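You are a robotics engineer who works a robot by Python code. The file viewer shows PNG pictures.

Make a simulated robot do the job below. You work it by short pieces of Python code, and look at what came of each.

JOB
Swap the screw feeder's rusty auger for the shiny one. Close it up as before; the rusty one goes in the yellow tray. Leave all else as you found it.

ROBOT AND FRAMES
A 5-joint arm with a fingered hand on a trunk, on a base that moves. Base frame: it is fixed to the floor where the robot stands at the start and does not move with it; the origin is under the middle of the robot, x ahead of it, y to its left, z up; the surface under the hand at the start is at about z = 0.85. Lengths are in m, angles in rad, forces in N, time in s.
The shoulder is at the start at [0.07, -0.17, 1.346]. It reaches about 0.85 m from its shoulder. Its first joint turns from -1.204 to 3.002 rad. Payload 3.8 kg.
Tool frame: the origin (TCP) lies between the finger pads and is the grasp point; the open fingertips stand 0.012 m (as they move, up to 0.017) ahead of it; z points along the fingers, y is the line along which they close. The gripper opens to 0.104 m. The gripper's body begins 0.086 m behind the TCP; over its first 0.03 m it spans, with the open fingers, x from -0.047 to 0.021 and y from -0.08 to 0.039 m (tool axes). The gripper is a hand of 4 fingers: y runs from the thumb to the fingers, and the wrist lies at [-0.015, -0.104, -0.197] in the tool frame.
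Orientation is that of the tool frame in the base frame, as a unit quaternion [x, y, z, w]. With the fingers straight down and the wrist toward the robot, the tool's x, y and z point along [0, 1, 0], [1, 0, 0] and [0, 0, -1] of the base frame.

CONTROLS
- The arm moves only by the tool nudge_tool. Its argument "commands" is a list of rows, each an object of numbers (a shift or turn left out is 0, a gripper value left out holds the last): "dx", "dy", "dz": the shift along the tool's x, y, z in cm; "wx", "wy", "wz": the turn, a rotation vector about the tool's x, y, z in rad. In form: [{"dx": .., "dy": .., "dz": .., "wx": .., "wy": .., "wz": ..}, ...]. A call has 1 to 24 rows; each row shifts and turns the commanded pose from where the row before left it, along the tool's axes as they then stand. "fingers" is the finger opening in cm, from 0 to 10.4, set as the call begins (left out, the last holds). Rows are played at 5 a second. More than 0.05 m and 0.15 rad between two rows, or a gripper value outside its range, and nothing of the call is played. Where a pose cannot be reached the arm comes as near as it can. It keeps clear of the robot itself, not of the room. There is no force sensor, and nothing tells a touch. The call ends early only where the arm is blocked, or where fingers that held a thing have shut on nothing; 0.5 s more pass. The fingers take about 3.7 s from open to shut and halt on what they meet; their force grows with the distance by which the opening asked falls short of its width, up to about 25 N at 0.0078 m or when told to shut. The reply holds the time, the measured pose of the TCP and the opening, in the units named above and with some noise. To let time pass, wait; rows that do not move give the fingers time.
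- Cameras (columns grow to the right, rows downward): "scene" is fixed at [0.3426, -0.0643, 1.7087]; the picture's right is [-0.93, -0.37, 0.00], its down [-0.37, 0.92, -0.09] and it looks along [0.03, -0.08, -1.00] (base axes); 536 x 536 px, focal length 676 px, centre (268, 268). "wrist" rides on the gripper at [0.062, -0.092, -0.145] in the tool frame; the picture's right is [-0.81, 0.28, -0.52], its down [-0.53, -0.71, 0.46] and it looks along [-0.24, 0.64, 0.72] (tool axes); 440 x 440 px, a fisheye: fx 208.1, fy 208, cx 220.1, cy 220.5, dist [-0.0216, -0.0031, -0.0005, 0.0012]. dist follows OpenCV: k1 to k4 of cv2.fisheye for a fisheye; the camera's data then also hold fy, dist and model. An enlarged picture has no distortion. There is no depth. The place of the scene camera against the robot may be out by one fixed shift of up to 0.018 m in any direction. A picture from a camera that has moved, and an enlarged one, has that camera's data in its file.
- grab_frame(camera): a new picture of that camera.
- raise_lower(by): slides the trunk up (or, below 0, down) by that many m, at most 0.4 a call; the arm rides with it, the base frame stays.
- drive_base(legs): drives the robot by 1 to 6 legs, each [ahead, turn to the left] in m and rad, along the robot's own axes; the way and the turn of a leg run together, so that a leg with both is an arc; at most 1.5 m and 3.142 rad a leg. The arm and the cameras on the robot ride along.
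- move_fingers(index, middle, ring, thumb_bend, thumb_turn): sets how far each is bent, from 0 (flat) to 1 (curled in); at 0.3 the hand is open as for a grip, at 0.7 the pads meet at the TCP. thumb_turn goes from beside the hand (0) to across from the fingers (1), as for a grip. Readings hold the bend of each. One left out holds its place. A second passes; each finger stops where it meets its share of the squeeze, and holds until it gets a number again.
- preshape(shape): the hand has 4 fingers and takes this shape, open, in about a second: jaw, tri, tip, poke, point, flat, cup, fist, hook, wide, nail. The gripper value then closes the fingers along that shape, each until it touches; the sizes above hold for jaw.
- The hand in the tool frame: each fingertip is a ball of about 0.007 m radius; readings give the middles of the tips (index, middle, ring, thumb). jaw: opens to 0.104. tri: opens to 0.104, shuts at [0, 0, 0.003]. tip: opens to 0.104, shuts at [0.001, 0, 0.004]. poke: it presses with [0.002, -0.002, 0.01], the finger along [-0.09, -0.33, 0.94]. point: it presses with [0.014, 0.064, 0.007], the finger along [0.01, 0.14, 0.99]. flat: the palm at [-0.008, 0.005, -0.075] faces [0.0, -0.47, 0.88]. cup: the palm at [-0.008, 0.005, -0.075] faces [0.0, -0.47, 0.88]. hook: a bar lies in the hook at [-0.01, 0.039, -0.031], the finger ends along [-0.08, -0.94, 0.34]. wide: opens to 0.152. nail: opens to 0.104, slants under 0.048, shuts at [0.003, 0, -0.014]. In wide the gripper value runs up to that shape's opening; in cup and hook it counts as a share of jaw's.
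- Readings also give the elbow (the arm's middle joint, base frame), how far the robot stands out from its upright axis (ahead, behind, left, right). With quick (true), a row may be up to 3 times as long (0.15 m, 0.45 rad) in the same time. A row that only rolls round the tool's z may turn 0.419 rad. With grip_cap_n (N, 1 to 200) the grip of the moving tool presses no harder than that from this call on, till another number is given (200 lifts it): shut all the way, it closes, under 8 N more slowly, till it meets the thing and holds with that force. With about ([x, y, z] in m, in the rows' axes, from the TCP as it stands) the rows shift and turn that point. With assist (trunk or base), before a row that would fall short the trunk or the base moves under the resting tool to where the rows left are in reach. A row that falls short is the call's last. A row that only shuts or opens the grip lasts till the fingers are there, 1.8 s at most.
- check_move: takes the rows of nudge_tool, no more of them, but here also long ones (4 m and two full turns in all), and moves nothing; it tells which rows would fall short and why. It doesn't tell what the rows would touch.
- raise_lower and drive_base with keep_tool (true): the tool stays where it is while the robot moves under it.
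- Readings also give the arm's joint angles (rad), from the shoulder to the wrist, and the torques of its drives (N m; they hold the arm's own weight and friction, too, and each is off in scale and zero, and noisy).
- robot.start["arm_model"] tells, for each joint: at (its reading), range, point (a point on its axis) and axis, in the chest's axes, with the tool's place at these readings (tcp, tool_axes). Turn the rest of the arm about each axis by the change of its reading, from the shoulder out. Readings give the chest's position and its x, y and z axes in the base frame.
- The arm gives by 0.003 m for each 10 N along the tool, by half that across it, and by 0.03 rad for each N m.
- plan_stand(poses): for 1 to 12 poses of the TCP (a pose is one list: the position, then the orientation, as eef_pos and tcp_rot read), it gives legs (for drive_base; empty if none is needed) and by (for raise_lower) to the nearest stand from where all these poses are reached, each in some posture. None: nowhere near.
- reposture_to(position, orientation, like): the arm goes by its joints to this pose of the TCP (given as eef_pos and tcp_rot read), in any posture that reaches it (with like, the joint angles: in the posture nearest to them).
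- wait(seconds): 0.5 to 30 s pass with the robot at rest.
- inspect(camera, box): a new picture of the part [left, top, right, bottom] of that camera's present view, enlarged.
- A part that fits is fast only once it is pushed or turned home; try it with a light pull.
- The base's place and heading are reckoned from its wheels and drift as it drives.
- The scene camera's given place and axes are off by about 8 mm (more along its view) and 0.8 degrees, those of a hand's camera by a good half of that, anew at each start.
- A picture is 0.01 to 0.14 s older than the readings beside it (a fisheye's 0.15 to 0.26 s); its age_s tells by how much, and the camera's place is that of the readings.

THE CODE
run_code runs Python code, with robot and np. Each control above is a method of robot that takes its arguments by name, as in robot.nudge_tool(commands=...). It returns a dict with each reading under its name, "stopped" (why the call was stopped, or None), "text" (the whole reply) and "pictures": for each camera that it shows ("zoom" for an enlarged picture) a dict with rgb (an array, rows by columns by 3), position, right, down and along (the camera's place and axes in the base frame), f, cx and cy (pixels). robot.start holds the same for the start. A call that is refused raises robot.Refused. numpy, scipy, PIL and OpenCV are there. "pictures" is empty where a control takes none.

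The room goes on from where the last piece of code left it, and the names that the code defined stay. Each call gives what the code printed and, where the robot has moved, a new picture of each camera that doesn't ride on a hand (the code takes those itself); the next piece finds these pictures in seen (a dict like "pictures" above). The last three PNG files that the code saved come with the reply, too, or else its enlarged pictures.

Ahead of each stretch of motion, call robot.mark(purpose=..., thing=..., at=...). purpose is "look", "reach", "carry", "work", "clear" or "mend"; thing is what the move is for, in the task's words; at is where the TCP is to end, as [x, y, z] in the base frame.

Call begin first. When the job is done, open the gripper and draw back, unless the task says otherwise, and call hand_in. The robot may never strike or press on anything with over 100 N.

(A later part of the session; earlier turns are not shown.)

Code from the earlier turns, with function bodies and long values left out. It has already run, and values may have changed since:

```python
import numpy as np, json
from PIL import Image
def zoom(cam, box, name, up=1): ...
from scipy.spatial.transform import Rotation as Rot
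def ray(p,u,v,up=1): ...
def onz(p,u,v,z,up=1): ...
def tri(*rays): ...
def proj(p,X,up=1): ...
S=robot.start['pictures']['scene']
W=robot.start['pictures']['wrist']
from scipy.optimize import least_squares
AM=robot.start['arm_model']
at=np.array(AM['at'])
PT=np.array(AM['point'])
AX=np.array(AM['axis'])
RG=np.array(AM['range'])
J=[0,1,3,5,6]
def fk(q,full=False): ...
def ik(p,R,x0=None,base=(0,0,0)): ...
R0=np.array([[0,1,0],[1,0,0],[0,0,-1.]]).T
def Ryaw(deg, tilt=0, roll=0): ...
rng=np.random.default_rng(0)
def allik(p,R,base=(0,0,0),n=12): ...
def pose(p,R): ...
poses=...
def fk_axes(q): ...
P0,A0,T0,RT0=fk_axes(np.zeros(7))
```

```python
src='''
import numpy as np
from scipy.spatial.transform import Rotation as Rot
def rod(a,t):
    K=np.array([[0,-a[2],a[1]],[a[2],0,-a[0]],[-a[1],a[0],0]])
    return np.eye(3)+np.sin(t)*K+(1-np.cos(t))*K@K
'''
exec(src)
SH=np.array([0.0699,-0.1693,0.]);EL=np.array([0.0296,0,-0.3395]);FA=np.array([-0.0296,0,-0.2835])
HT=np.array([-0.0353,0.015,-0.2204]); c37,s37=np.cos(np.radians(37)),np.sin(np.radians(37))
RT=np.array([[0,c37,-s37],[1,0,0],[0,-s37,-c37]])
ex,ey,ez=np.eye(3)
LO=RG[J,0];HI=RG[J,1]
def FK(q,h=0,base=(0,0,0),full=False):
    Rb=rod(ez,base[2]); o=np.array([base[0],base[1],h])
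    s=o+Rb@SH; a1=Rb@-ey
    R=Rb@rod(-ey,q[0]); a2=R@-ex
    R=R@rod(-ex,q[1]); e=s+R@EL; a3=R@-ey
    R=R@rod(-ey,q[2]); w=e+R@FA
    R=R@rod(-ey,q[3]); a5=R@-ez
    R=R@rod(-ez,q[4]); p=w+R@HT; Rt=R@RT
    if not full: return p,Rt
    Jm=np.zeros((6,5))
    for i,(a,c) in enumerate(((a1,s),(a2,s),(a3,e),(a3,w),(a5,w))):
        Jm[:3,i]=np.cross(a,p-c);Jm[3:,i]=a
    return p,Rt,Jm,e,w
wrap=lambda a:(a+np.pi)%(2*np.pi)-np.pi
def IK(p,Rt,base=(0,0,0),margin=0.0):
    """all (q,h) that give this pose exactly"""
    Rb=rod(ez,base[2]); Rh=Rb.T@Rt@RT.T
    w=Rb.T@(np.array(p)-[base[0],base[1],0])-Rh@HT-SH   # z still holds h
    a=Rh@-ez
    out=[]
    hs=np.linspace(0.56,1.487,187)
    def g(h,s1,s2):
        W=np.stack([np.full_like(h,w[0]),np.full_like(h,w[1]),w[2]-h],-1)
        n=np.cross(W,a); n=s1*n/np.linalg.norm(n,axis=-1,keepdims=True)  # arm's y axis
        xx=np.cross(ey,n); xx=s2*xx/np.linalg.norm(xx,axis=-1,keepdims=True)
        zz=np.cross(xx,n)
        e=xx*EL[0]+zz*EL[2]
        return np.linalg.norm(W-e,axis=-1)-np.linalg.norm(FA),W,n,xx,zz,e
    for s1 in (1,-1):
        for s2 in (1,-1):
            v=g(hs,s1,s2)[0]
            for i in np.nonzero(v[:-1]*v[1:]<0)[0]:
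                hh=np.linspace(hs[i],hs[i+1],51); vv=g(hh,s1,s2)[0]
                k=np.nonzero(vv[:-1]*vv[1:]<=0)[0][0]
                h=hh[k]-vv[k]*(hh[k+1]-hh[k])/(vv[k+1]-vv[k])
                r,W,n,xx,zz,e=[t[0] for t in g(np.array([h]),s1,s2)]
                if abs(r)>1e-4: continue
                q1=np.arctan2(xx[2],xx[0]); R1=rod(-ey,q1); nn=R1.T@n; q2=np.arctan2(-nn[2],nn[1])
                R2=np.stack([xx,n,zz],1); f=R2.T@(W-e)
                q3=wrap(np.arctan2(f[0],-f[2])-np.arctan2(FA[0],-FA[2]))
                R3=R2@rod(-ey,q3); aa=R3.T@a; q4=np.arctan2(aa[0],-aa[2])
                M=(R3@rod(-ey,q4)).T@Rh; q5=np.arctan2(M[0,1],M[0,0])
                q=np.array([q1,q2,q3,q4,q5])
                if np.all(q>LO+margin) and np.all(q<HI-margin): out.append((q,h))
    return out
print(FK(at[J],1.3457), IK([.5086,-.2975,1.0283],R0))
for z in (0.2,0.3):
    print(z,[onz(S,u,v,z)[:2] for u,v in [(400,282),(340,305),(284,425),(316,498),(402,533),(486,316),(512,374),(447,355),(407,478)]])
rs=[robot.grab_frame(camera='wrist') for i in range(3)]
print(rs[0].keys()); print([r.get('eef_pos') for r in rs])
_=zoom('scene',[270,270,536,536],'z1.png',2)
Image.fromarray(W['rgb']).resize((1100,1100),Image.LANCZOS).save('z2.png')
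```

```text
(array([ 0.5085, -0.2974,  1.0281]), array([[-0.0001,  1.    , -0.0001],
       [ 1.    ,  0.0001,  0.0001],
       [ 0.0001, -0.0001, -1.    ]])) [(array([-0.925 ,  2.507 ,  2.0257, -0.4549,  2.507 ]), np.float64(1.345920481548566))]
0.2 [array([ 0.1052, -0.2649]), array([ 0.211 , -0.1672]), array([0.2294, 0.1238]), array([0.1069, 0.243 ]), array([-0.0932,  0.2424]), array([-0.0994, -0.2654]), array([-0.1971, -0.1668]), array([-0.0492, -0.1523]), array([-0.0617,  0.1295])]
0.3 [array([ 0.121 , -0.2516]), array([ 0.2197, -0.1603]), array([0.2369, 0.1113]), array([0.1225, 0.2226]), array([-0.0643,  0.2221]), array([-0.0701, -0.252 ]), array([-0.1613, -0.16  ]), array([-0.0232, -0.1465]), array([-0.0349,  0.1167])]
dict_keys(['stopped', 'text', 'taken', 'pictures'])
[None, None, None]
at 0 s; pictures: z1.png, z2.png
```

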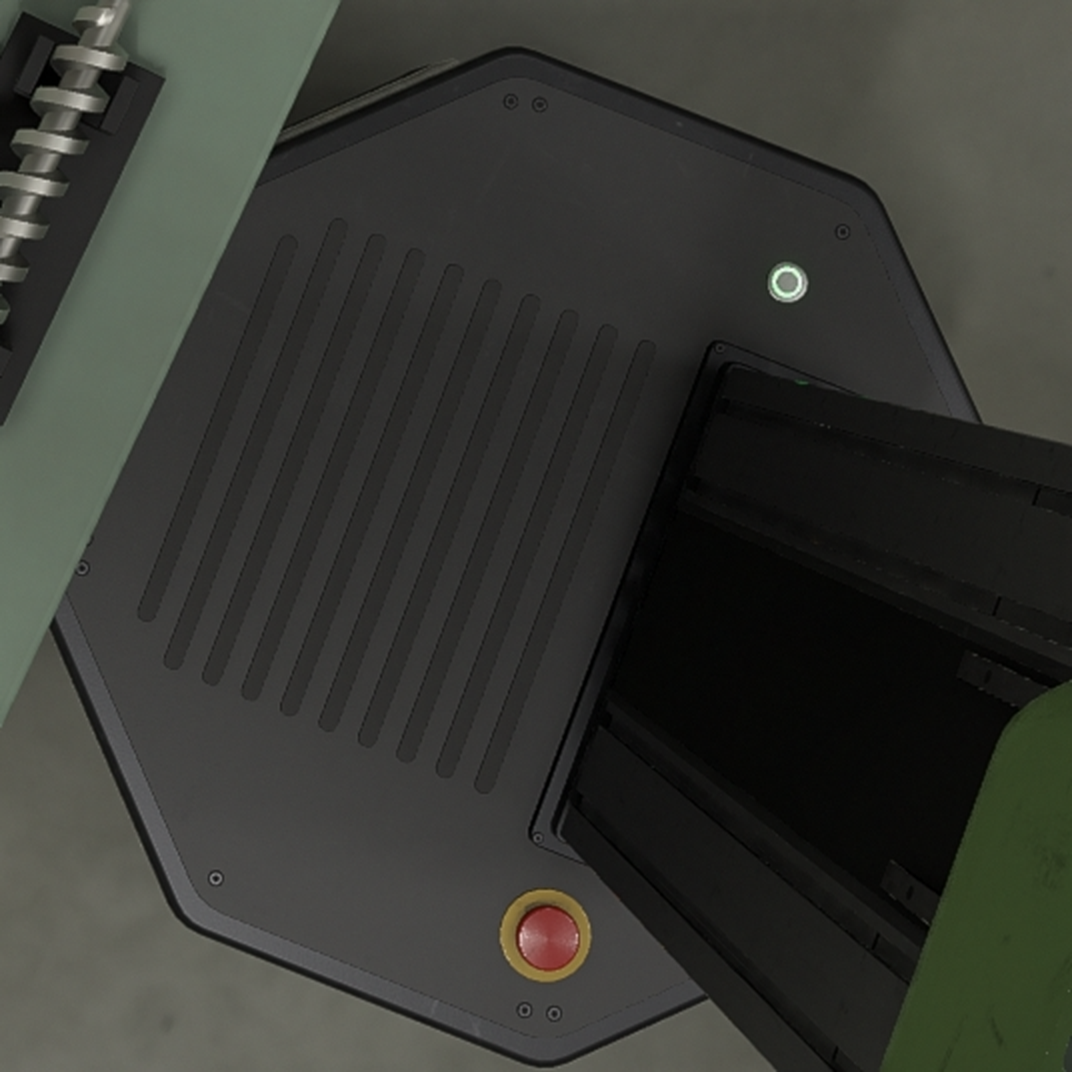

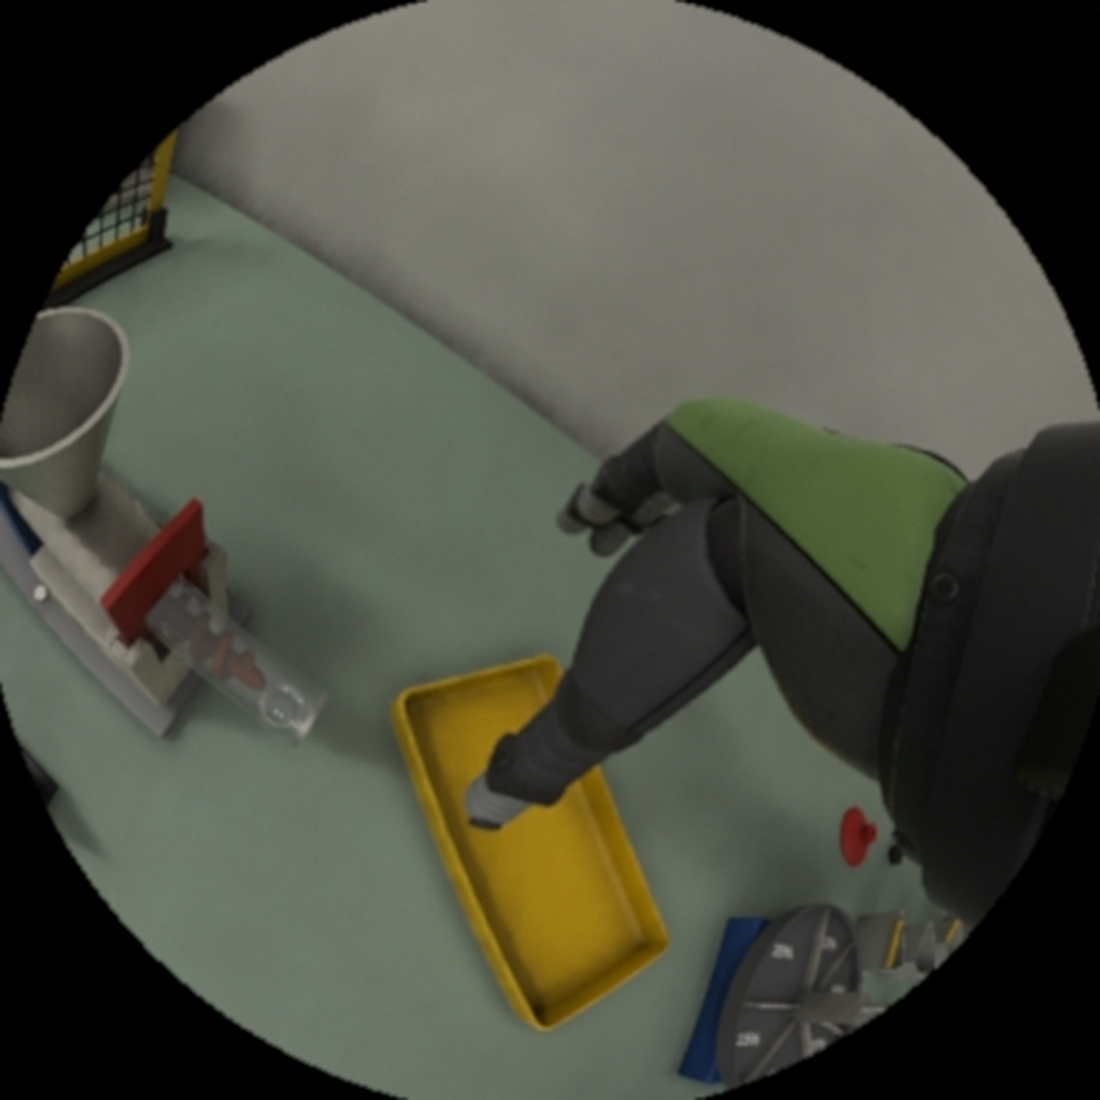

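```python
PHI=np.radians(-3.2)
U=rod(ez,PHI)@ey; V=rod(ez,PHI)@ex
C=np.array([.4725,-.156,.935])
def RY(yaw,tilt=0,roll=0):
    return rod(ez,PHI+np.radians(yaw))@R0@rod(ex,np.radians(tilt))@rod(ey,np.radians(roll))
def solve5(p,Rt,q,h,base,free):
    """pose with the turn about world axis 'free' left open"""
    q=q.copy(); free=np.array(free)/np.linalg.norm(free)
    b1=np.cross(free,ez if abs(free[2])<.9 else ex);b1/=np.linalg.norm(b1);b2=np.cross(free,b1)
    fl=Rt.T@free
    for it in range(30):
        pp,RR,Jm,e,w=FK(q,h,base,True)
        er=np.cross(RR@fl,free)
        r=np.r_[p-pp,b1@er,b2@er]
        if np.abs(r).max()<1e-7: break
        A=np.vstack([Jm[:3],b1@Jm[3:],b2@Jm[3:]])
        dq=np.linalg.solve(A.T@A+1e-9*np.eye(5),A.T@r)
        q+=dq*min(1,0.3/np.abs(dq).max())
    ang=np.degrees(Rot.from_matrix(RR@Rt.T).as_rotvec()@free)
    return q,ang,np.abs(r).max()
marg=lambda q:min((q-LO).min(),(HI-q).min())
print(RY(0,-20)[:,2])
import time;t0=time.time()
res=[]
for hd in range(-60,91,15):
  for bx in (-.25,-.2,-.15,-.1,-.05,0):
    for by in np.arange(-.6,.5,.05):
        base=(bx,by,np.radians(hd))
        for tilt in (-20,0,):
            for q,h in IK(C-U*.085,RY(0,tilt),base,.05):
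                qa,aa,ea=solve5(C-U*.025,RY(0,tilt),q,h,base,U)
                qb,ab,eb=solve5(C-U*.15,RY(0,tilt),q,h,base,U)
                if max(ea,eb)>1e-5 or min(marg(qa),marg(qb))<.03: continue
                sh=[t for t in (-20,-10,0,10,20) if IK([.335,-.115,.87],RY(0,t),base,.03)]
                cl=[(y,t) for y in (90,-90) for t in (-20,-10,0) if IK(C+[0,0,.04],RY(y,t),base,.03)]
                res.append((hd,bx,round(by,2),tilt,round(tilt+aa,1),round(tilt+ab,1),q.round(2),round(h,3),sh,cl))
print(time.time()-t0,len(res))
good=[r for r in res if r[8] and r[9]]
good.sort(key=lambda r:max(r[3],r[4],r[5])-min(r[3],r[4],r[5]))
for r in good[:50]: print(*r)
print()
res.sort(key=lambda r:max(r[3],r[4],r[5])-min(r[3],r[4],r[5]))
for r in res[:25]: print(*r)
```

```text
[ 0.3415 -0.0191 -0.9397]
7.283160448074341 259
15 -0.1 0.15 0 1.2 0.5 [-1.02  1.94  1.6  -0.23  2.2 ] 1.333 [0] [(90, 0)]
15 -0.1 0.2 -20 -21.4 -20.9 [-0.49  1.18  1.48 -0.19  1.34] 1.363 [0] [(90, 0)]
30 -0.2 0.0 -20 -19.3 -18.6 [-0.3   0.97  1.61 -0.63  1.22] 1.371 [-20, -10, 0] [(90, 0)]
75 0 -0.35 0 1.3 1.5 [-0.73  0.85  2.16 -1.49  1.93] 1.421 [20] [(90, -10), (90, 0)]
60 -0.05 -0.25 0 1.5 1.8 [-0.66  0.86  2.   -1.22  1.69] 1.444 [20] [(90, -20), (90, -10), (90, 0)]
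45 -0.05 -0.15 0 2.0 1.0 [-0.58  0.78  1.91 -1.03  1.39] 1.462 [20] [(90, -20), (90, -10), (90, 0)]
45 -0.25 -0.15 -20 -17.9 -17.7 [-0.3   1.06  1.7  -0.93  1.43] 1.334 [-20, -10, 0] [(90, -10), (90, 0)]
90 -0.25 -0.4 -20 -19.4 -17.7 [-0.76  1.1   1.35 -1.01  2.26] 1.433 [-20, -10] [(90, -20), (90, -10), (90, 0), (-90, 0)]
90 -0.2 -0.45 -20 -17.9 -20.2 [-0.66  1.07  1.54 -1.23  2.17] 1.42 [-20, -10, 0] [(90, -20), (90, -10), (90, 0), (-90, 0)]
90 -0.25 -0.45 -20 -17.8 -20.2 [-0.56  1.04  1.31 -1.06  2.08] 1.43 [-20, -10, 0] [(90, -20), (90, -10), (90, 0)]
75 -0.25 -0.35 -20 -17.8 -20.3 [-0.62  1.18  1.59 -1.11  2.04] 1.382 [-20, -10, 0] [(90, -20), (90, -10), (90, 0)]
90 -0.15 -0.45 -20 -17.8 -20.4 [-0.74  1.09  1.75 -1.41  2.24] 1.404 [-10, 0] [(90, -20), (90, -10), (90, 0), (-90, -10)]
30 -0.2 0.15 -20 -19.7 -22.6 [-0.34  1.03  1.09 -0.09  1.29] 1.415 [0] [(-90, 0)]
30 -0.05 0.15 0 -2.7 0.3 [-0.88  1.22  1.43 -0.22  1.68] 1.457 [10] [(90, -20), (90, -10), (90, 0), (-90, -10)]
30 -0.05 0.2 0 -0.8 -3.0 [-0.88  1.21  1.25 -0.04  1.67] 1.457 [10] [(90, -20), (90, -10), (90, 0)]
75 -0.05 -0.4 0 2.3 -0.8 [-0.46  0.73  1.86 -1.38  1.71] 1.461 [20] [(90, -20), (90, -10), (90, 0)]
15 -0.1 0.1 0 0.7 -2.6 [-1.05  2.05  1.73 -0.37  2.32] 1.33 [-10, 0] [(90, 0)]
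90 -0.1 -0.45 -20 -17.5 -20.8 [-0.78  1.11  1.96 -1.6   2.28] 1.381 [0] [(90, 0), (-90, -10)]
0 0 0.25 -20 -23.7 -21.7 [-0.57  1.38  1.7  -0.17  1.41] 1.306 [-20, -10, 0, 10] [(90, 0)]
45 -0.15 0.15 0 -0.2 -3.8 [-0.9   1.19  1.02  0.04  1.87] 1.451 [10] [(90, -20), (90, -10), (90, 0), (-90, -20)]
90 -0.05 -0.45 -20 -17.2 -21.2 [-0.79  1.11  2.17 -1.81  2.29] 1.347 [10] [(90, 0)]
0 0 0.2 0 3.0 -1.1 [-0.94  2.02  1.77 -0.24  2.06] 1.307 [-10, 0, 10] [(90, 0)]
60 -0.1 -0.3 0 2.9 -1.3 [-0.36  0.69  1.73 -1.16  1.43] 1.477 [20] [(90, -20), (90, -10), (90, 0)]
90 0 -0.55 0 2.6 -1.6 [-0.29  0.66  1.76 -1.56  1.79] 1.46 [20] [(90, -20), (90, -10), (90, 0)]
30 -0.2 0.1 -20 -18.5 -22.8 [-0.17  0.84  1.01 -0.11  1.06] 1.468 [0] [(90, 0)]
15 -0.1 0.15 -20 -22.2 -17.7 [-0.48  1.17  1.65 -0.37  1.33] 1.351 [0] [(90, 0)]
30 -0.1 0.2 0 -1.0 -4.5 [-0.95  1.4   1.25 -0.02  1.87] 1.412 [10] [(90, -20), (90, -10), (90, 0), (-90, -10)]
75 -0.05 -0.3 0 -0.5 4.0 [-0.83  0.92  1.92 -1.18  2.04] 1.469 [10] [(90, 0)]
15 -0.1 0.25 -20 -20.1 -24.7 [-0.5   1.23  1.32 -0.03  1.4 ] 1.355 [-10, 0] [(90, 0), (-90, 0)]
15 -0.1 0.05 -20 -16.7 -22.0 [-0.2   0.61  1.52 -0.42  0.74] 1.456 [-10, 0] [(90, 0)]
15 0 0.25 0 -2.2 -5.8 [-0.93  1.47  1.43 -0.05  1.73] 1.401 [0, 10] [(90, -20), (90, -10), (90, 0)]
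90 -0.2 -0.5 -20 -16.4 -22.2 [-0.48  1.03  1.5  -1.29  2.01] 1.405 [-10, 0] [(90, -20), (90, -10), (90, 0)]
45 -0.25 -0.2 -20 -15.3 -21.2 [-0.13  0.93  1.75 -1.08  1.24] 1.313 [0, 10] [(90, 0)]
75 -0.05 -0.45 0 3.5 -2.4 [-0.3   0.68  1.88 -1.52  1.59] 1.433 [20] [(90, -20), (90, -10), (90, 0)]
90 -0.25 -0.5 -20 -16.2 -22.2 [-0.38  1.01  1.27 -1.12  1.92] 1.414 [-20, -10, 0] [(90, -20), (90, -10), (90, 0)]
45 -0.05 -0.1 0 -0.6 5.6 [-0.77  0.99  1.91 -0.91  1.64] 1.453 [10] [(90, -20), (90, -10), (90, 0)]
90 -0.15 -0.5 -20 -16.3 -22.5 [-0.54  1.04  1.72 -1.47  2.06] 1.389 [0] [(90, -20), (90, -10), (90, 0), (-90, 0)]
15 -0.05 0.2 -20 -18.3 -24.6 [-0.35  0.84  1.19  0.03  0.99] 1.478 [0] [(90, -20), (90, -10), (90, 0)]
75 -0.25 -0.4 -20 -16.1 -22.5 [-0.4   1.09  1.58 -1.2   1.82] 1.365 [-10, 0] [(90, -20), (90, -10), (90, 0)]
30 -0.15 0.15 0 2.3 -4.2 [-1.03  1.62  1.34 -0.1   2.11] 1.376 [0] [(90, -20), (90, -10), (90, 0)]
60 -0.25 -0.3 -20 -15.7 -22.4 [-0.31  1.08  1.74 -1.19  1.6 ] 1.325 [0, 10] [(90, -20), (90, -10), (90, 0)]
90 0 -0.6 0 3.7 -3.0 [-0.12  0.65  1.74 -1.67  1.69] 1.425 [20] [(90, -20), (90, -10), (90, 0), (-90, 0)]
15 0 0.2 0 -6.5 0.3 [-0.93  1.49  1.6  -0.22  1.75] 1.401 [0, 10] [(90, -20), (90, -10), (90, 0), (-90, 0)]
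90 -0.1 -0.5 -20 -16.0 -22.8 [-0.58  1.05  1.93 -1.67  2.09] 1.363 [0, 10] [(90, -20), (90, -10), (90, 0)]
60 -0.15 -0.35 0 4.2 -2.9 [-0.11  0.61  1.49 -1.13  1.25] 1.484 [20] [(90, -20), (90, -10), (90, 0)]
30 -0.2 0.2 -20 -19.2 -26.4 [-0.41  1.13  0.99  0.04  1.41] 1.39 [0] [(-90, 0)]
0 0 0.25 0 1.3 7.4 [-0.94  1.95  1.62 -0.08  2.  ] 1.307 [-20, -10, 0, 10] [(90, 0)]
60 -0.1 -0.35 0 4.4 -3.0 [-0.23  0.64  1.81 -1.34  1.33] 1.439 [20] [(90, -20), (90, -10), (90, 0)]
90 -0.05 -0.5 -20 -15.6 -23.3 [-0.56  1.05  2.14 -1.89  2.08] 1.326 [10] [(90, -10), (90, 0), (-90, -10)]
75 -0.2 -0.4 -20 -15.8 -23.6 [-0.51  1.13  1.8  -1.37  1.92] 1.352 [0, 10] [(90, -20), (90, -10), (90, 0)]

0 -0.15 0.15 -20 -19.3 -20.3 [-0.62  2.33  1.76 -0.26  2.37] 1.09 [-20, -10] []
75 -0.05 -0.35 0 1.0 1.1 [-0.63  0.8   1.87 -1.27  1.84] 1.474 [] [(90, -10), (90, 0)]
15 -0.1 0.15 0 1.2 0.5 [-1.02  1.94  1.6  -0.23  2.2 ] 1.333 [0] [(90, 0)]
15 -0.1 0.2 -20 -21.4 -20.9 [-0.49  1.18  1.48 -0.19  1.34] 1.363 [0] [(90, 0)]
30 -0.2 0.0 -20 -19.3 -18.6 [-0.3   0.97  1.61 -0.63  1.22] 1.371 [-20, -10, 0] [(90, 0)]
30 -0.25 0.05 -20 -21.4 -21.5 [ 1.93  0.78  0.99 -1.85 -0.3 ] 0.72 [-10] []
75 0 -0.35 0 1.3 1.5 [-0.73  0.85  2.16 -1.49  1.93] 1.421 [20] [(90, -10), (90, 0)]
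60 -0.2 0.05 0 -1.4 -1.7 [-0.89  1.07  0.92 -0.01  1.97] 1.479 [] [(90, -20), (90, -10), (90, 0)]
60 -0.05 -0.25 0 1.5 1.8 [-0.66  0.86  2.   -1.22  1.69] 1.444 [20] [(90, -20), (90, -10), (90, 0)]
15 -0.25 0.05 0 -1.4 -1.9 [ 1.84  0.5   0.67 -1.83 -0.21] 0.824 [-20, -10] []
90 0 -0.5 0 1.6 -0.3 [-0.45  0.69  1.79 -1.48  1.89] 1.48 [] [(90, -10), (90, 0)]
45 -0.05 -0.15 0 2.0 1.0 [-0.58  0.78  1.91 -1.03  1.39] 1.462 [20] [(90, -20), (90, -10), (90, 0)]
0 -0.05 0.2 0 0.8 2.2 [-0.95  2.18  1.66 -0.13  2.23] 1.274 [-20, -10, 0] []
0 -0.05 0.15 0 1.3 -1.0 [-0.95  2.28  1.8  -0.27  2.33] 1.272 [-20, 0] []
45 -0.25 -0.15 -20 -17.9 -17.7 [-0.3   1.06  1.7  -0.93  1.43] 1.334 [-20, -10, 0] [(90, -10), (90, 0)]
90 -0.25 -0.4 -20 -19.4 -17.7 [-0.76  1.1   1.35 -1.01  2.26] 1.433 [-20, -10] [(90, -20), (90, -10), (90, 0), (-90, 0)]
90 -0.2 -0.45 -20 -17.9 -20.2 [-0.66  1.07  1.54 -1.23  2.17] 1.42 [-20, -10, 0] [(90, -20), (90, -10), (90, 0), (-90, 0)]
0 -0.15 0.2 -20 -19.7 -17.6 [-0.61  2.23  1.63 -0.12  2.26] 1.089 [-20, -10, 0] []
15 -0.2 0.05 -20 -21.4 -22.4 [-0.78  2.16  1.82 -0.57  2.36] 1.187 [-20, -10] []
15 -0.2 0.1 -20 -21.0 -22.4 [ 2.08  0.55  0.75 -1.79 -0.31] 0.673 [-20, -10] []
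90 -0.25 -0.45 -20 -17.8 -20.2 [-0.56  1.04  1.31 -1.06  2.08] 1.43 [-20, -10, 0] [(90, -20), (90, -10), (90, 0)]
75 -0.25 -0.35 -20 -17.8 -20.3 [-0.62  1.18  1.59 -1.11  2.04] 1.382 [-20, -10, 0] [(90, -20), (90, -10), (90, 0)]
90 -0.15 -0.45 -20 -17.8 -20.4 [-0.74  1.09  1.75 -1.41  2.24] 1.404 [-10, 0] [(90, -20), (90, -10), (90, 0), (-90, -10)]
45 -0.15 0.1 0 -2.6 -0.5 [-0.92  1.23  1.21 -0.13  1.91] 1.454 [] [(90, -20), (90, -10), (90, 0), (-90, -20)]
30 -0.2 -0.05 -20 -17.4 -19.8 [-0.2   0.86  1.7  -0.78  1.08] 1.36 [-10, 0] []
at 0 s; pictures: none, as the robot has not moved
```

```python
def pick(sols,q0=None):
    sols=[s for s in sols if s[0][0]<0.6]
    if not sols: return None
    if q0 is None: return max(sols,key=lambda s:marg(s[0]))
    return min(sols,key=lambda s:np.abs(s[0]-q0).sum())
def evalbase(base,verbose=False):
    o={}
    s=pick(IK(C-U*.085,RY(0,0),base))
    if s is None: return None
    q,h=s
    a=[solve5(C-U*d,RY(0),q,h,base,U) for d in (0.02,.05,.085,.12,.15)]
    if max(x[2] for x in a)>1e-5: return None
    ang=[x[1] for x in a]; m=[min(marg(x[0]) for x in a)];hs=[h]
    for n,p in (('clip',C+[0,0,.045]),('shiny',[.335,-.112,.875]),('tubepark',[.385,-.25,.875]),('clippark',[.33,-.33,.9])):
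        s=pick(IK(p,RY(0),base),q)
        if s is None: return None
        m.append(marg(s[0]));hs.append(s[1])
        if verbose: print(n,s)
    tr=[(y,t) for y in (-40,-30,-20) for t in (-20,-10,0,10) if pick(IK([.44,-.445,.875],RY(y,t),base,.02))]
    return round(max(ang)-min(ang),1),np.round(ang,1),np.round(m,2),np.round(hs,3),tr
for hd in (-15,-10,-5,0,5,10,15):
    for bx in (-.09,-.06,-.03,0):
        for by in (.15,.18,.21,.24,.27,.3):
            r=evalbase((bx,by,np.radians(hd)))
            if r and r[0]<4 and min(r[2])>.08: print(hd,bx,by,*r)
```

```text
-10 0 0.24 3.2 [ 1.3  0.4 -0.   0.9  3.2] [0.12 0.09 0.18 0.26 0.24] [1.228 1.262 1.223 1.238 1.298] [(-40, -20), (-30, -20), (-30, -10), (-20, -20), (-20, -10), (-20, 0)]
-5 -0.03 0.21 1.9 [1.3 0.5 0.  0.4 1.9] [0.13 0.09 0.16 0.23 0.23] [1.25  1.285 1.221 1.25  1.315] [(-40, -20), (-30, -20), (-30, -10), (-20, -20), (-20, -10), (-20, 0)]
-5 0 0.21 2.7 [ 2.4  1.1 -0.  -0.4  0.5] [0.2  0.18 0.11 0.23 0.23] [1.272 1.301 1.234 1.271 1.338] [(-40, -20), (-30, -20), (-30, -10), (-20, -20), (-20, -10), (-20, 0)]
-5 0 0.24 3.8 [ 1.4  0.4 -0.   1.   3.8] [0.17 0.24 0.22 0.23 0.23] [1.272 1.307 1.257 1.274 1.332] [(-40, -20), (-30, -20), (-30, -10), (-20, -20), (-20, -10), (-20, 0)]
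0 -0.06 0.18 1.1 [0.9 0.4 0.  0.1 1.1] [0.14 0.1  0.16 0.21 0.22] [1.267 1.306 1.223 1.259 1.329] [(-40, -20), (-30, -20), (-30, -10), (-20, -20), (-20, -10), (-20, 0)]
0 -0.06 0.21 3.8 [ 0.3 -0.   0.   1.1  3.8] [0.14 0.18 0.21 0.21 0.22] [1.266 1.308 1.241 1.263 1.326] [(-40, -20), (-30, -20), (-30, -10), (-20, -20), (-20, -10), (-20, 0)]
0 -0.03 0.18 2.8 [ 2.   1.1 -0.  -0.8 -0.6] [0.16 0.18 0.09 0.22 0.23] [1.286 1.318 1.229 1.278 1.352] [(-40, -20), (-30, -20), (-30, -10), (-20, -20), (-20, -10), (-20, 0)]
0 -0.03 0.21 2.1 [1.5 0.7 0.  0.3 2.1] [0.17 0.2  0.19 0.22 0.23] [1.287 1.322 1.252 1.284 1.348] [(-40, -20), (-30, -20), (-30, -10), (-20, -20), (-20, -10), (-20, 0)]
0 0 0.21 3.8 [ 3.   1.6  0.  -0.8  0.2] [0.15 0.2  0.17 0.22 0.23] [1.307 1.336 1.268 1.305 1.371] [(-40, -20), (-40, -10), (-30, -20), (-30, -10), (-20, -20), (-20, -10), (-20, 0)]
5 -0.09 0.15 0.9 [ 0.2  0.1 -0.   0.1  0.9] [0.12 0.1  0.15 0.19 0.22] [1.283 1.328 1.231 1.267 1.34 ] [(-40, -20), (-30, -20), (-30, -10), (-20, -20), (-20, -10), (-20, 0)]
5 -0.09 0.18 3.1 [ 0.  -0.1  0.   0.8  3. ] [0.12 0.13 0.17 0.19 0.22] [1.282 1.327 1.244 1.273 1.339] [(-40, -20), (-30, -20), (-30, -10), (-20, -20), (-20, -10), (-20, 0)]
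5 -0.06 0.15 2.6 [ 1.4  0.9  0.  -0.9 -1.2] [0.11 0.13 0.09 0.2  0.23] [1.299 1.335 1.23  1.284 1.362] [(-40, -20), (-30, -20), (-30, -10), (-20, -20), (-20, -10), (-20, 0)]
5 -0.06 0.18 1.5 [ 1.3  0.7 -0.  -0.2  0.9] [0.13 0.14 0.18 0.2  0.23] [1.3   1.337 1.25  1.291 1.362] [(-40, -20), (-30, -20), (-30, -10), (-20, -20), (-20, -10), (-20, 0)]
5 -0.03 0.21 2.8 [ 2.4  1.2 -0.   0.   2.8] [0.13 0.17 0.22 0.22 0.24] [1.32  1.353 1.287 1.317 1.38 ] [(-40, -20), (-30, -20), (-30, -10), (-20, -20), (-20, -10), (-20, 0)]
10 -0.09 0.15 1.1 [ 0.8  0.5  0.  -0.3  0.3] [0.09 0.09 0.15 0.19 0.23] [1.312 1.353 1.251 1.297 1.372] [(-40, -20), (-30, -20), (-30, -10), (-20, -20), (-20, -10), (-20, 0)]
10 -0.09 0.18 3.5 [ 0.6  0.3 -0.   0.7  3.5] [0.1  0.11 0.18 0.19 0.23] [1.312 1.353 1.27  1.303 1.37 ] [(-40, -20), (-30, -20), (-30, -10), (-20, -20), (-20, -10), (-20, 0)]
10 -0.06 0.18 3.1 [ 2.3  1.3 -0.  -0.8  0.5] [0.09 0.13 0.21 0.21 0.25] [1.33  1.363 1.281 1.324 1.394] [(-40, -20), (-30, -20), (-30, -10), (-20, -20), (-20, -10), (-20, 0)]
at 0 s; pictures: none, as the robot has not moved
```

```python
LOG=[]
def show(r):
    LOG.append(r)
    print('stopped:',r['stopped'],'| t',r.get('time_s'),'pos',r.get('eef_pos'),'rot',r.get('tcp_rot'),'gap',r.get('finger_gap'))
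    print('  q',r.get('joint angles'),'tau',r.get('joint torques'),'chest',r.get('chest position'),'odo',r.get('robot x, y, heading'))
    return r
# keep sharp pictures of the start state
REF={}
for n,b in dict(clip=[150,165,240,255],tube=[170,125,260,215],shiny1=[240,255,330,345],shiny2=[210,320,300,410],hopper=[105,210,195,300],motor=[85,295,175,385]).items():
    REF[n]=robot.inspect(camera='scene',box=b)['pictures']['zoom']
robot.mark(purpose='reach',thing='red retaining clip of the screw feeder',at=[0.47,-0.10,1.12])
r=show(robot.raise_lower(by=0.09))
r=show(robot.drive_base(legs=[[-0.182,-1.257],[-0.182,1.257],[0.235,0]]))
print(r['text'])
W1=robot.grab_frame(camera='wrist')['pictures']['wrist']
Image.fromarray(W1['rgb']).resize((880,880),Image.LANCZOS).save('w.png')
print({a:b for a,b in W1.items() if a!='rgb'})
```

```text
stopped: None | t 1.6 pos [0.5097, -0.2981, 1.1174] rot [0.707, 0.707, -0.001, -0.001] gap 0.1038
  q [-0.925, 2.508, 0.0, 2.026, 0.0, -0.454, 2.508] tau [20.22, 5.41, 0.24, -1.8, -0.03, -0.28, 0.08] chest [0.0005, -0.0013, 1.4357] odo [0.0047, -0.0019, -0.003]
stopped: None | t 10.2 pos [0.4669, -0.0933, 1.1181] rot [0.71, 0.704, 0.001, 0.0] gap 0.1038
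  q [-0.923, 2.506, 0.0, 2.026, 0.0, -0.454, 2.506] tau [19.63, 4.91, -0.17, -1.77, -0.03, -0.4, 0.04] chest [-0.0378, 0.2081, 1.435] odo [-0.038, 0.2087, -0.009]
time_s: 10.2
eef_pos: [0.4669, -0.0933, 1.1181]
tcp_rot: [0.71, 0.704, 0.001, 0.0]
finger_gap: 0.1038
shape: jaw
bend: [0.3, 0.3, 0.3, 0.3, 0.97]
fingertips: [[0.0063, 0.0579, 0.0036], [-0.0105, 0.0593, 0.0034], [-0.0277, 0.0594, -0.0008], [-0.0005, -0.0589, 0.0022]]
joint angles: [-0.923, 2.506, 0.0, 2.026, 0.0, -0.454, 2.506]
joint torques: [19.63, 4.91, -0.17, -1.77, -0.03, -0.4, 0.04]
elbow: [0.2672, -0.1638, 1.577]
trunk travel left (down, up): [-0.888, 0.052]
robot x, y, heading: [-0.038, 0.2087, -0.009]
stands out: [0.584, 0.272, 0.309, 0.445]
chest position: [-0.0378, 0.2081, 1.435]
chest axes: [[1.0, -0.0086, 0.0008], [0.0086, 1.0, 0.0002], [-0.0008, -0.0002, 1.0]]
{'position': array([ 0.3779, -0.03  ,  1.2641]), 'right': array([ 0.2675, -0.8139,  0.5157]), 'down': array([-0.7165, -0.5259, -0.4583]), 'along': array([ 0.6443, -0.2469, -0.7239]), 'f': 208.1, 'cx': 220.1, 'cy': 220.5, 'fy': 208.0, 'dist': array([-0.0216, -0.0031, -0.0005,  0.0012]), 'model': 'fisheye', 'age_s': 0.175}
at 10 s; pictures: scene, w.png
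```

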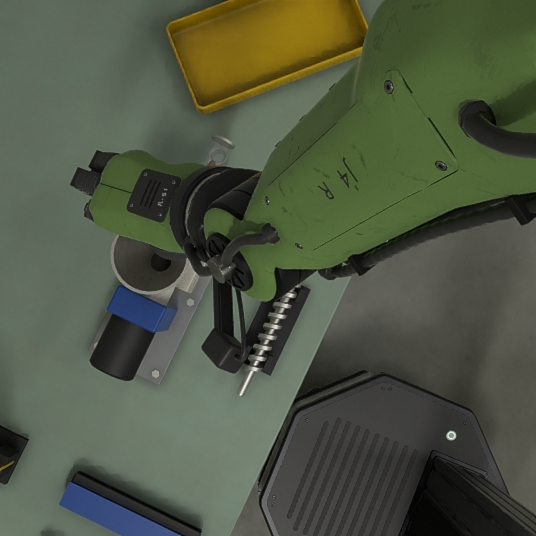

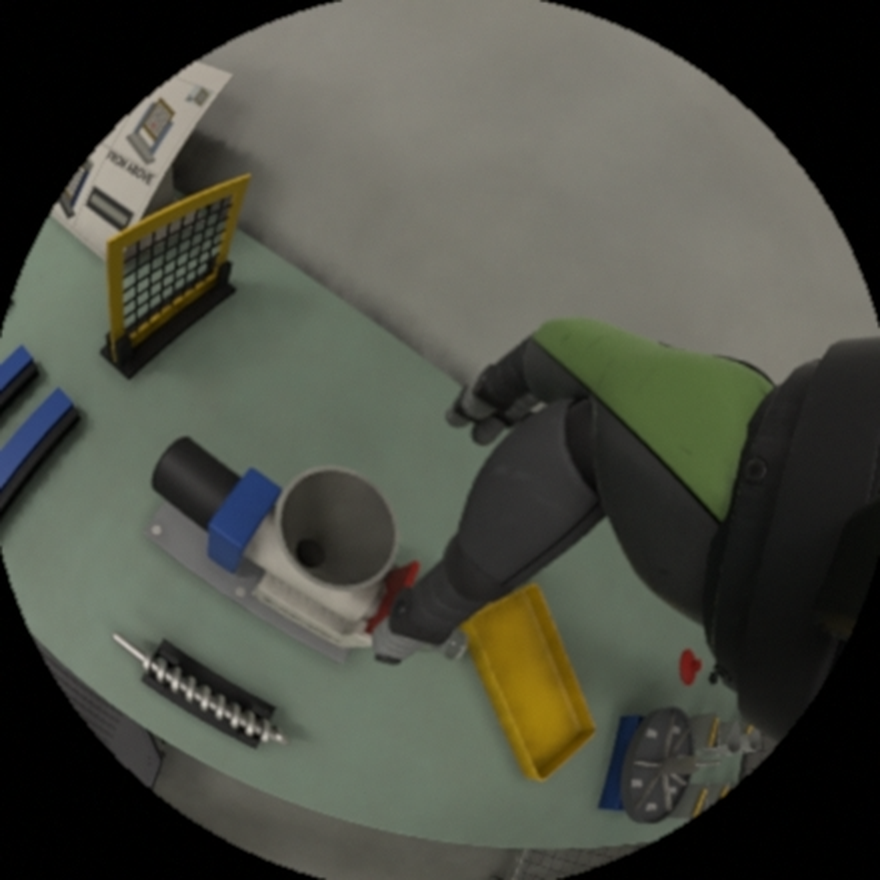

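```python
A1=zoom('wrist',[65,210,155,300],'z1.png',2)
A2=zoom('wrist',[120,245,215,340],'z2.png',2)
A3=zoom('wrist',[52,295,147,390],'z3.png',2)
for p in (A1,A2,A3): print(p['f'],p['cx'],p['cy'],p['position'],p['along'])
```

```text
634.8 645.7 74.4 [ 0.3779 -0.03    1.2641] [ 0.6443 -0.2469 -0.7239]
721.6 448.7 -85.5 [ 0.3779 -0.03    1.2641] [ 0.6443 -0.2469 -0.7239]
250.3 536.7 -97.0 [ 0.3779 -0.03    1.2641] [ 0.6443 -0.2469 -0.7239]
at 10 s; pictures: z1.png, z2.png, z3.png
```

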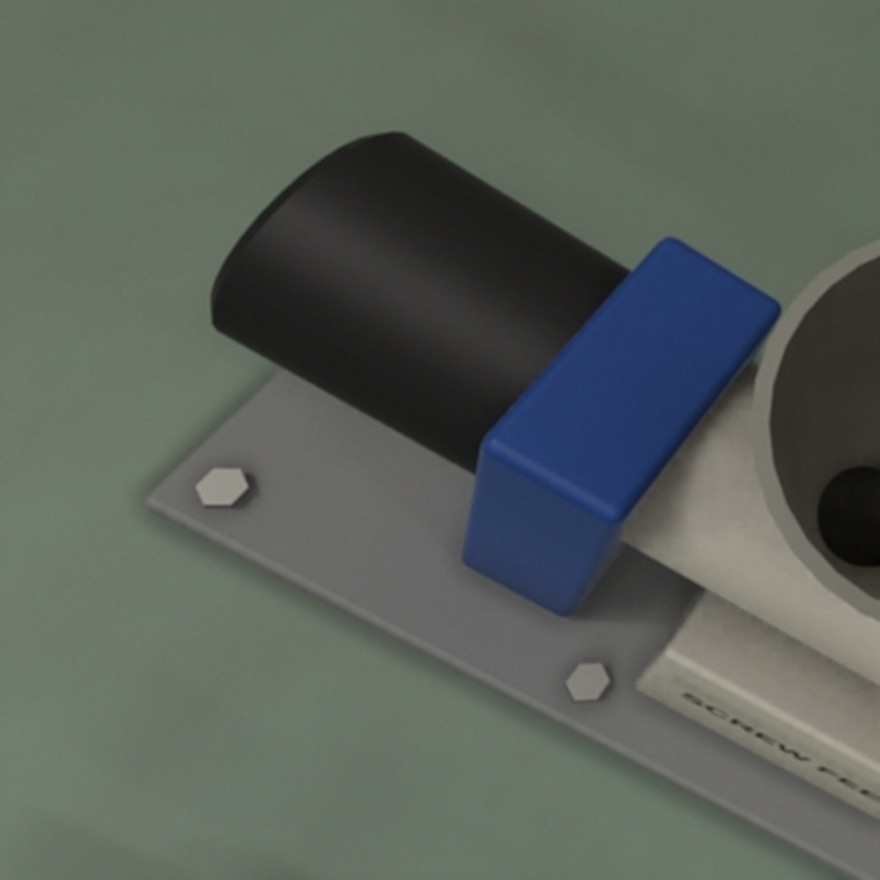

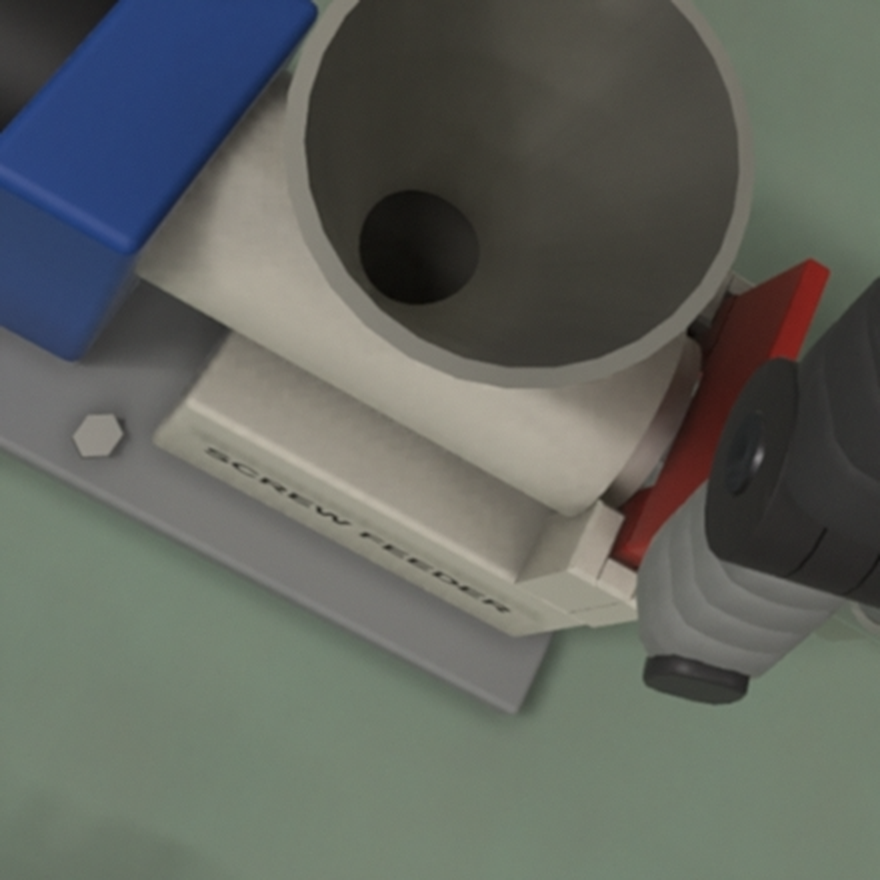

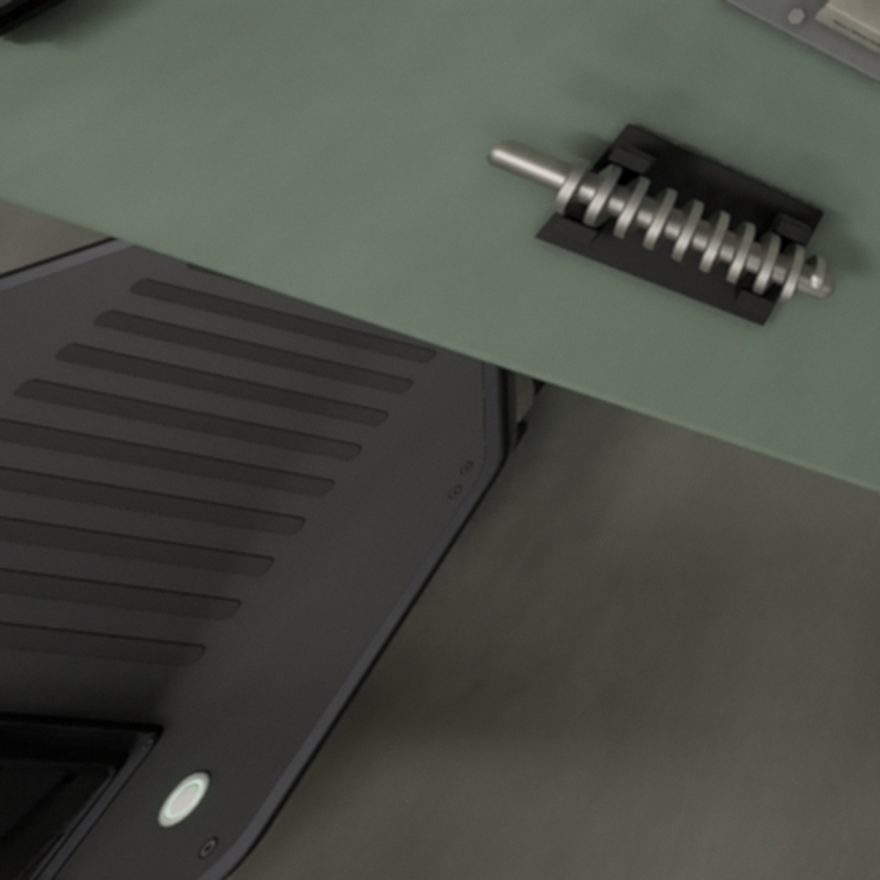

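```python
from PIL import ImageDraw
def zoomat(cam,X,half,name=None,up=2,ref=None):
    p0=ref or robot.grab_frame(camera=cam)['pictures'][cam]
    u,v=proj(p0,np.array(X))[0]
    n=p0['rgb'].shape[0]
    u=float(np.clip(u,half,n-half));v=float(np.clip(v,half,n-half))
    p=robot.inspect(camera=cam,box=[int(round(u-half)),int(round(v-half)),int(round(u+half)),int(round(v+half))])['pictures']['zoom']
    if name: big(p,up).save(name)
    return p
def big(p,up=2):
    im=Image.fromarray(p['rgb']); return im.resize((im.width*up,im.height*up),Image.LANCZOS)
def TP(r): return np.array(r['eef_pos']),Rot.from_quat(r['tcp_rot']).as_matrix()
def ball(d,p,X,rad,up,col):
    u,v=proj(p,X,up)[0]; o=np.array(p['position']); ax=(X-o)/np.linalg.norm(X-o)
    b1=np.cross(ax,ez);b1/=np.linalg.norm(b1);b2=np.cross(ax,b1)
    t=np.linspace(0,2*np.pi,40); pts=proj(p,X+rad*(np.outer(np.cos(t),b1)+np.outer(np.sin(t),b2)),up)
    d.line([tuple(a) for a in pts],fill=col); d.ellipse([u-2,v-2,u+2,v+2],fill=col)
A4=zoom('wrist',[54,303,100,349],'a.png',2)
A5=zoom('wrist',[108,342,148,382],'b.png',2)
A6=zoom('wrist',[225,280,275,330],'c.png',2)
A7=zoom('wrist',[255,348,301,394],'d.png',2)
def side(ims,name):
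    im=Image.new('RGB',(sum(i.width for i in ims),max(i.height for i in ims)));x=0
    for i in ims: im.paste(i,(x,0));x+=i.width
    im.save(name)
p,R=TP(LOG[-1]); tips=p+np.array(LOG[-1]['fingertips'])@R.T
ims=[]
for X,hf in ((tips[3],25),(tips[1],22)):
    z=zoomat('wrist',X,hf); im=big(z); d=ImageDraw.Draw(im)
    for t in tips: ball(d,z,t,.007,2,'yellow')
    ims.append(im)
side([big(A4),big(A5)],'z1.png');side([big(A6),big(A7)],'z2.png');side(ims,'z3.png')
for Wp,r in ((W,robot.start),(W1,LOG[-1])):
    p,R=TP(r); print(R.T@(Wp['position']-p),R.T@Wp['right'],R.T@Wp['down'],R.T@Wp['along'])
```

```text
[ 0.0635 -0.0922 -0.1437] [-0.8097  0.2736 -0.5191] [-0.5331 -0.7128  0.4558] [-0.2453  0.6458  0.7231]
[ 0.0627 -0.0893 -0.146 ] [-0.8109  0.2751 -0.5165] [-0.5326 -0.7127  0.4565] [-0.2425  0.6454  0.7245]
at 10 s; pictures: z1.png, z2.png, z3.png
```

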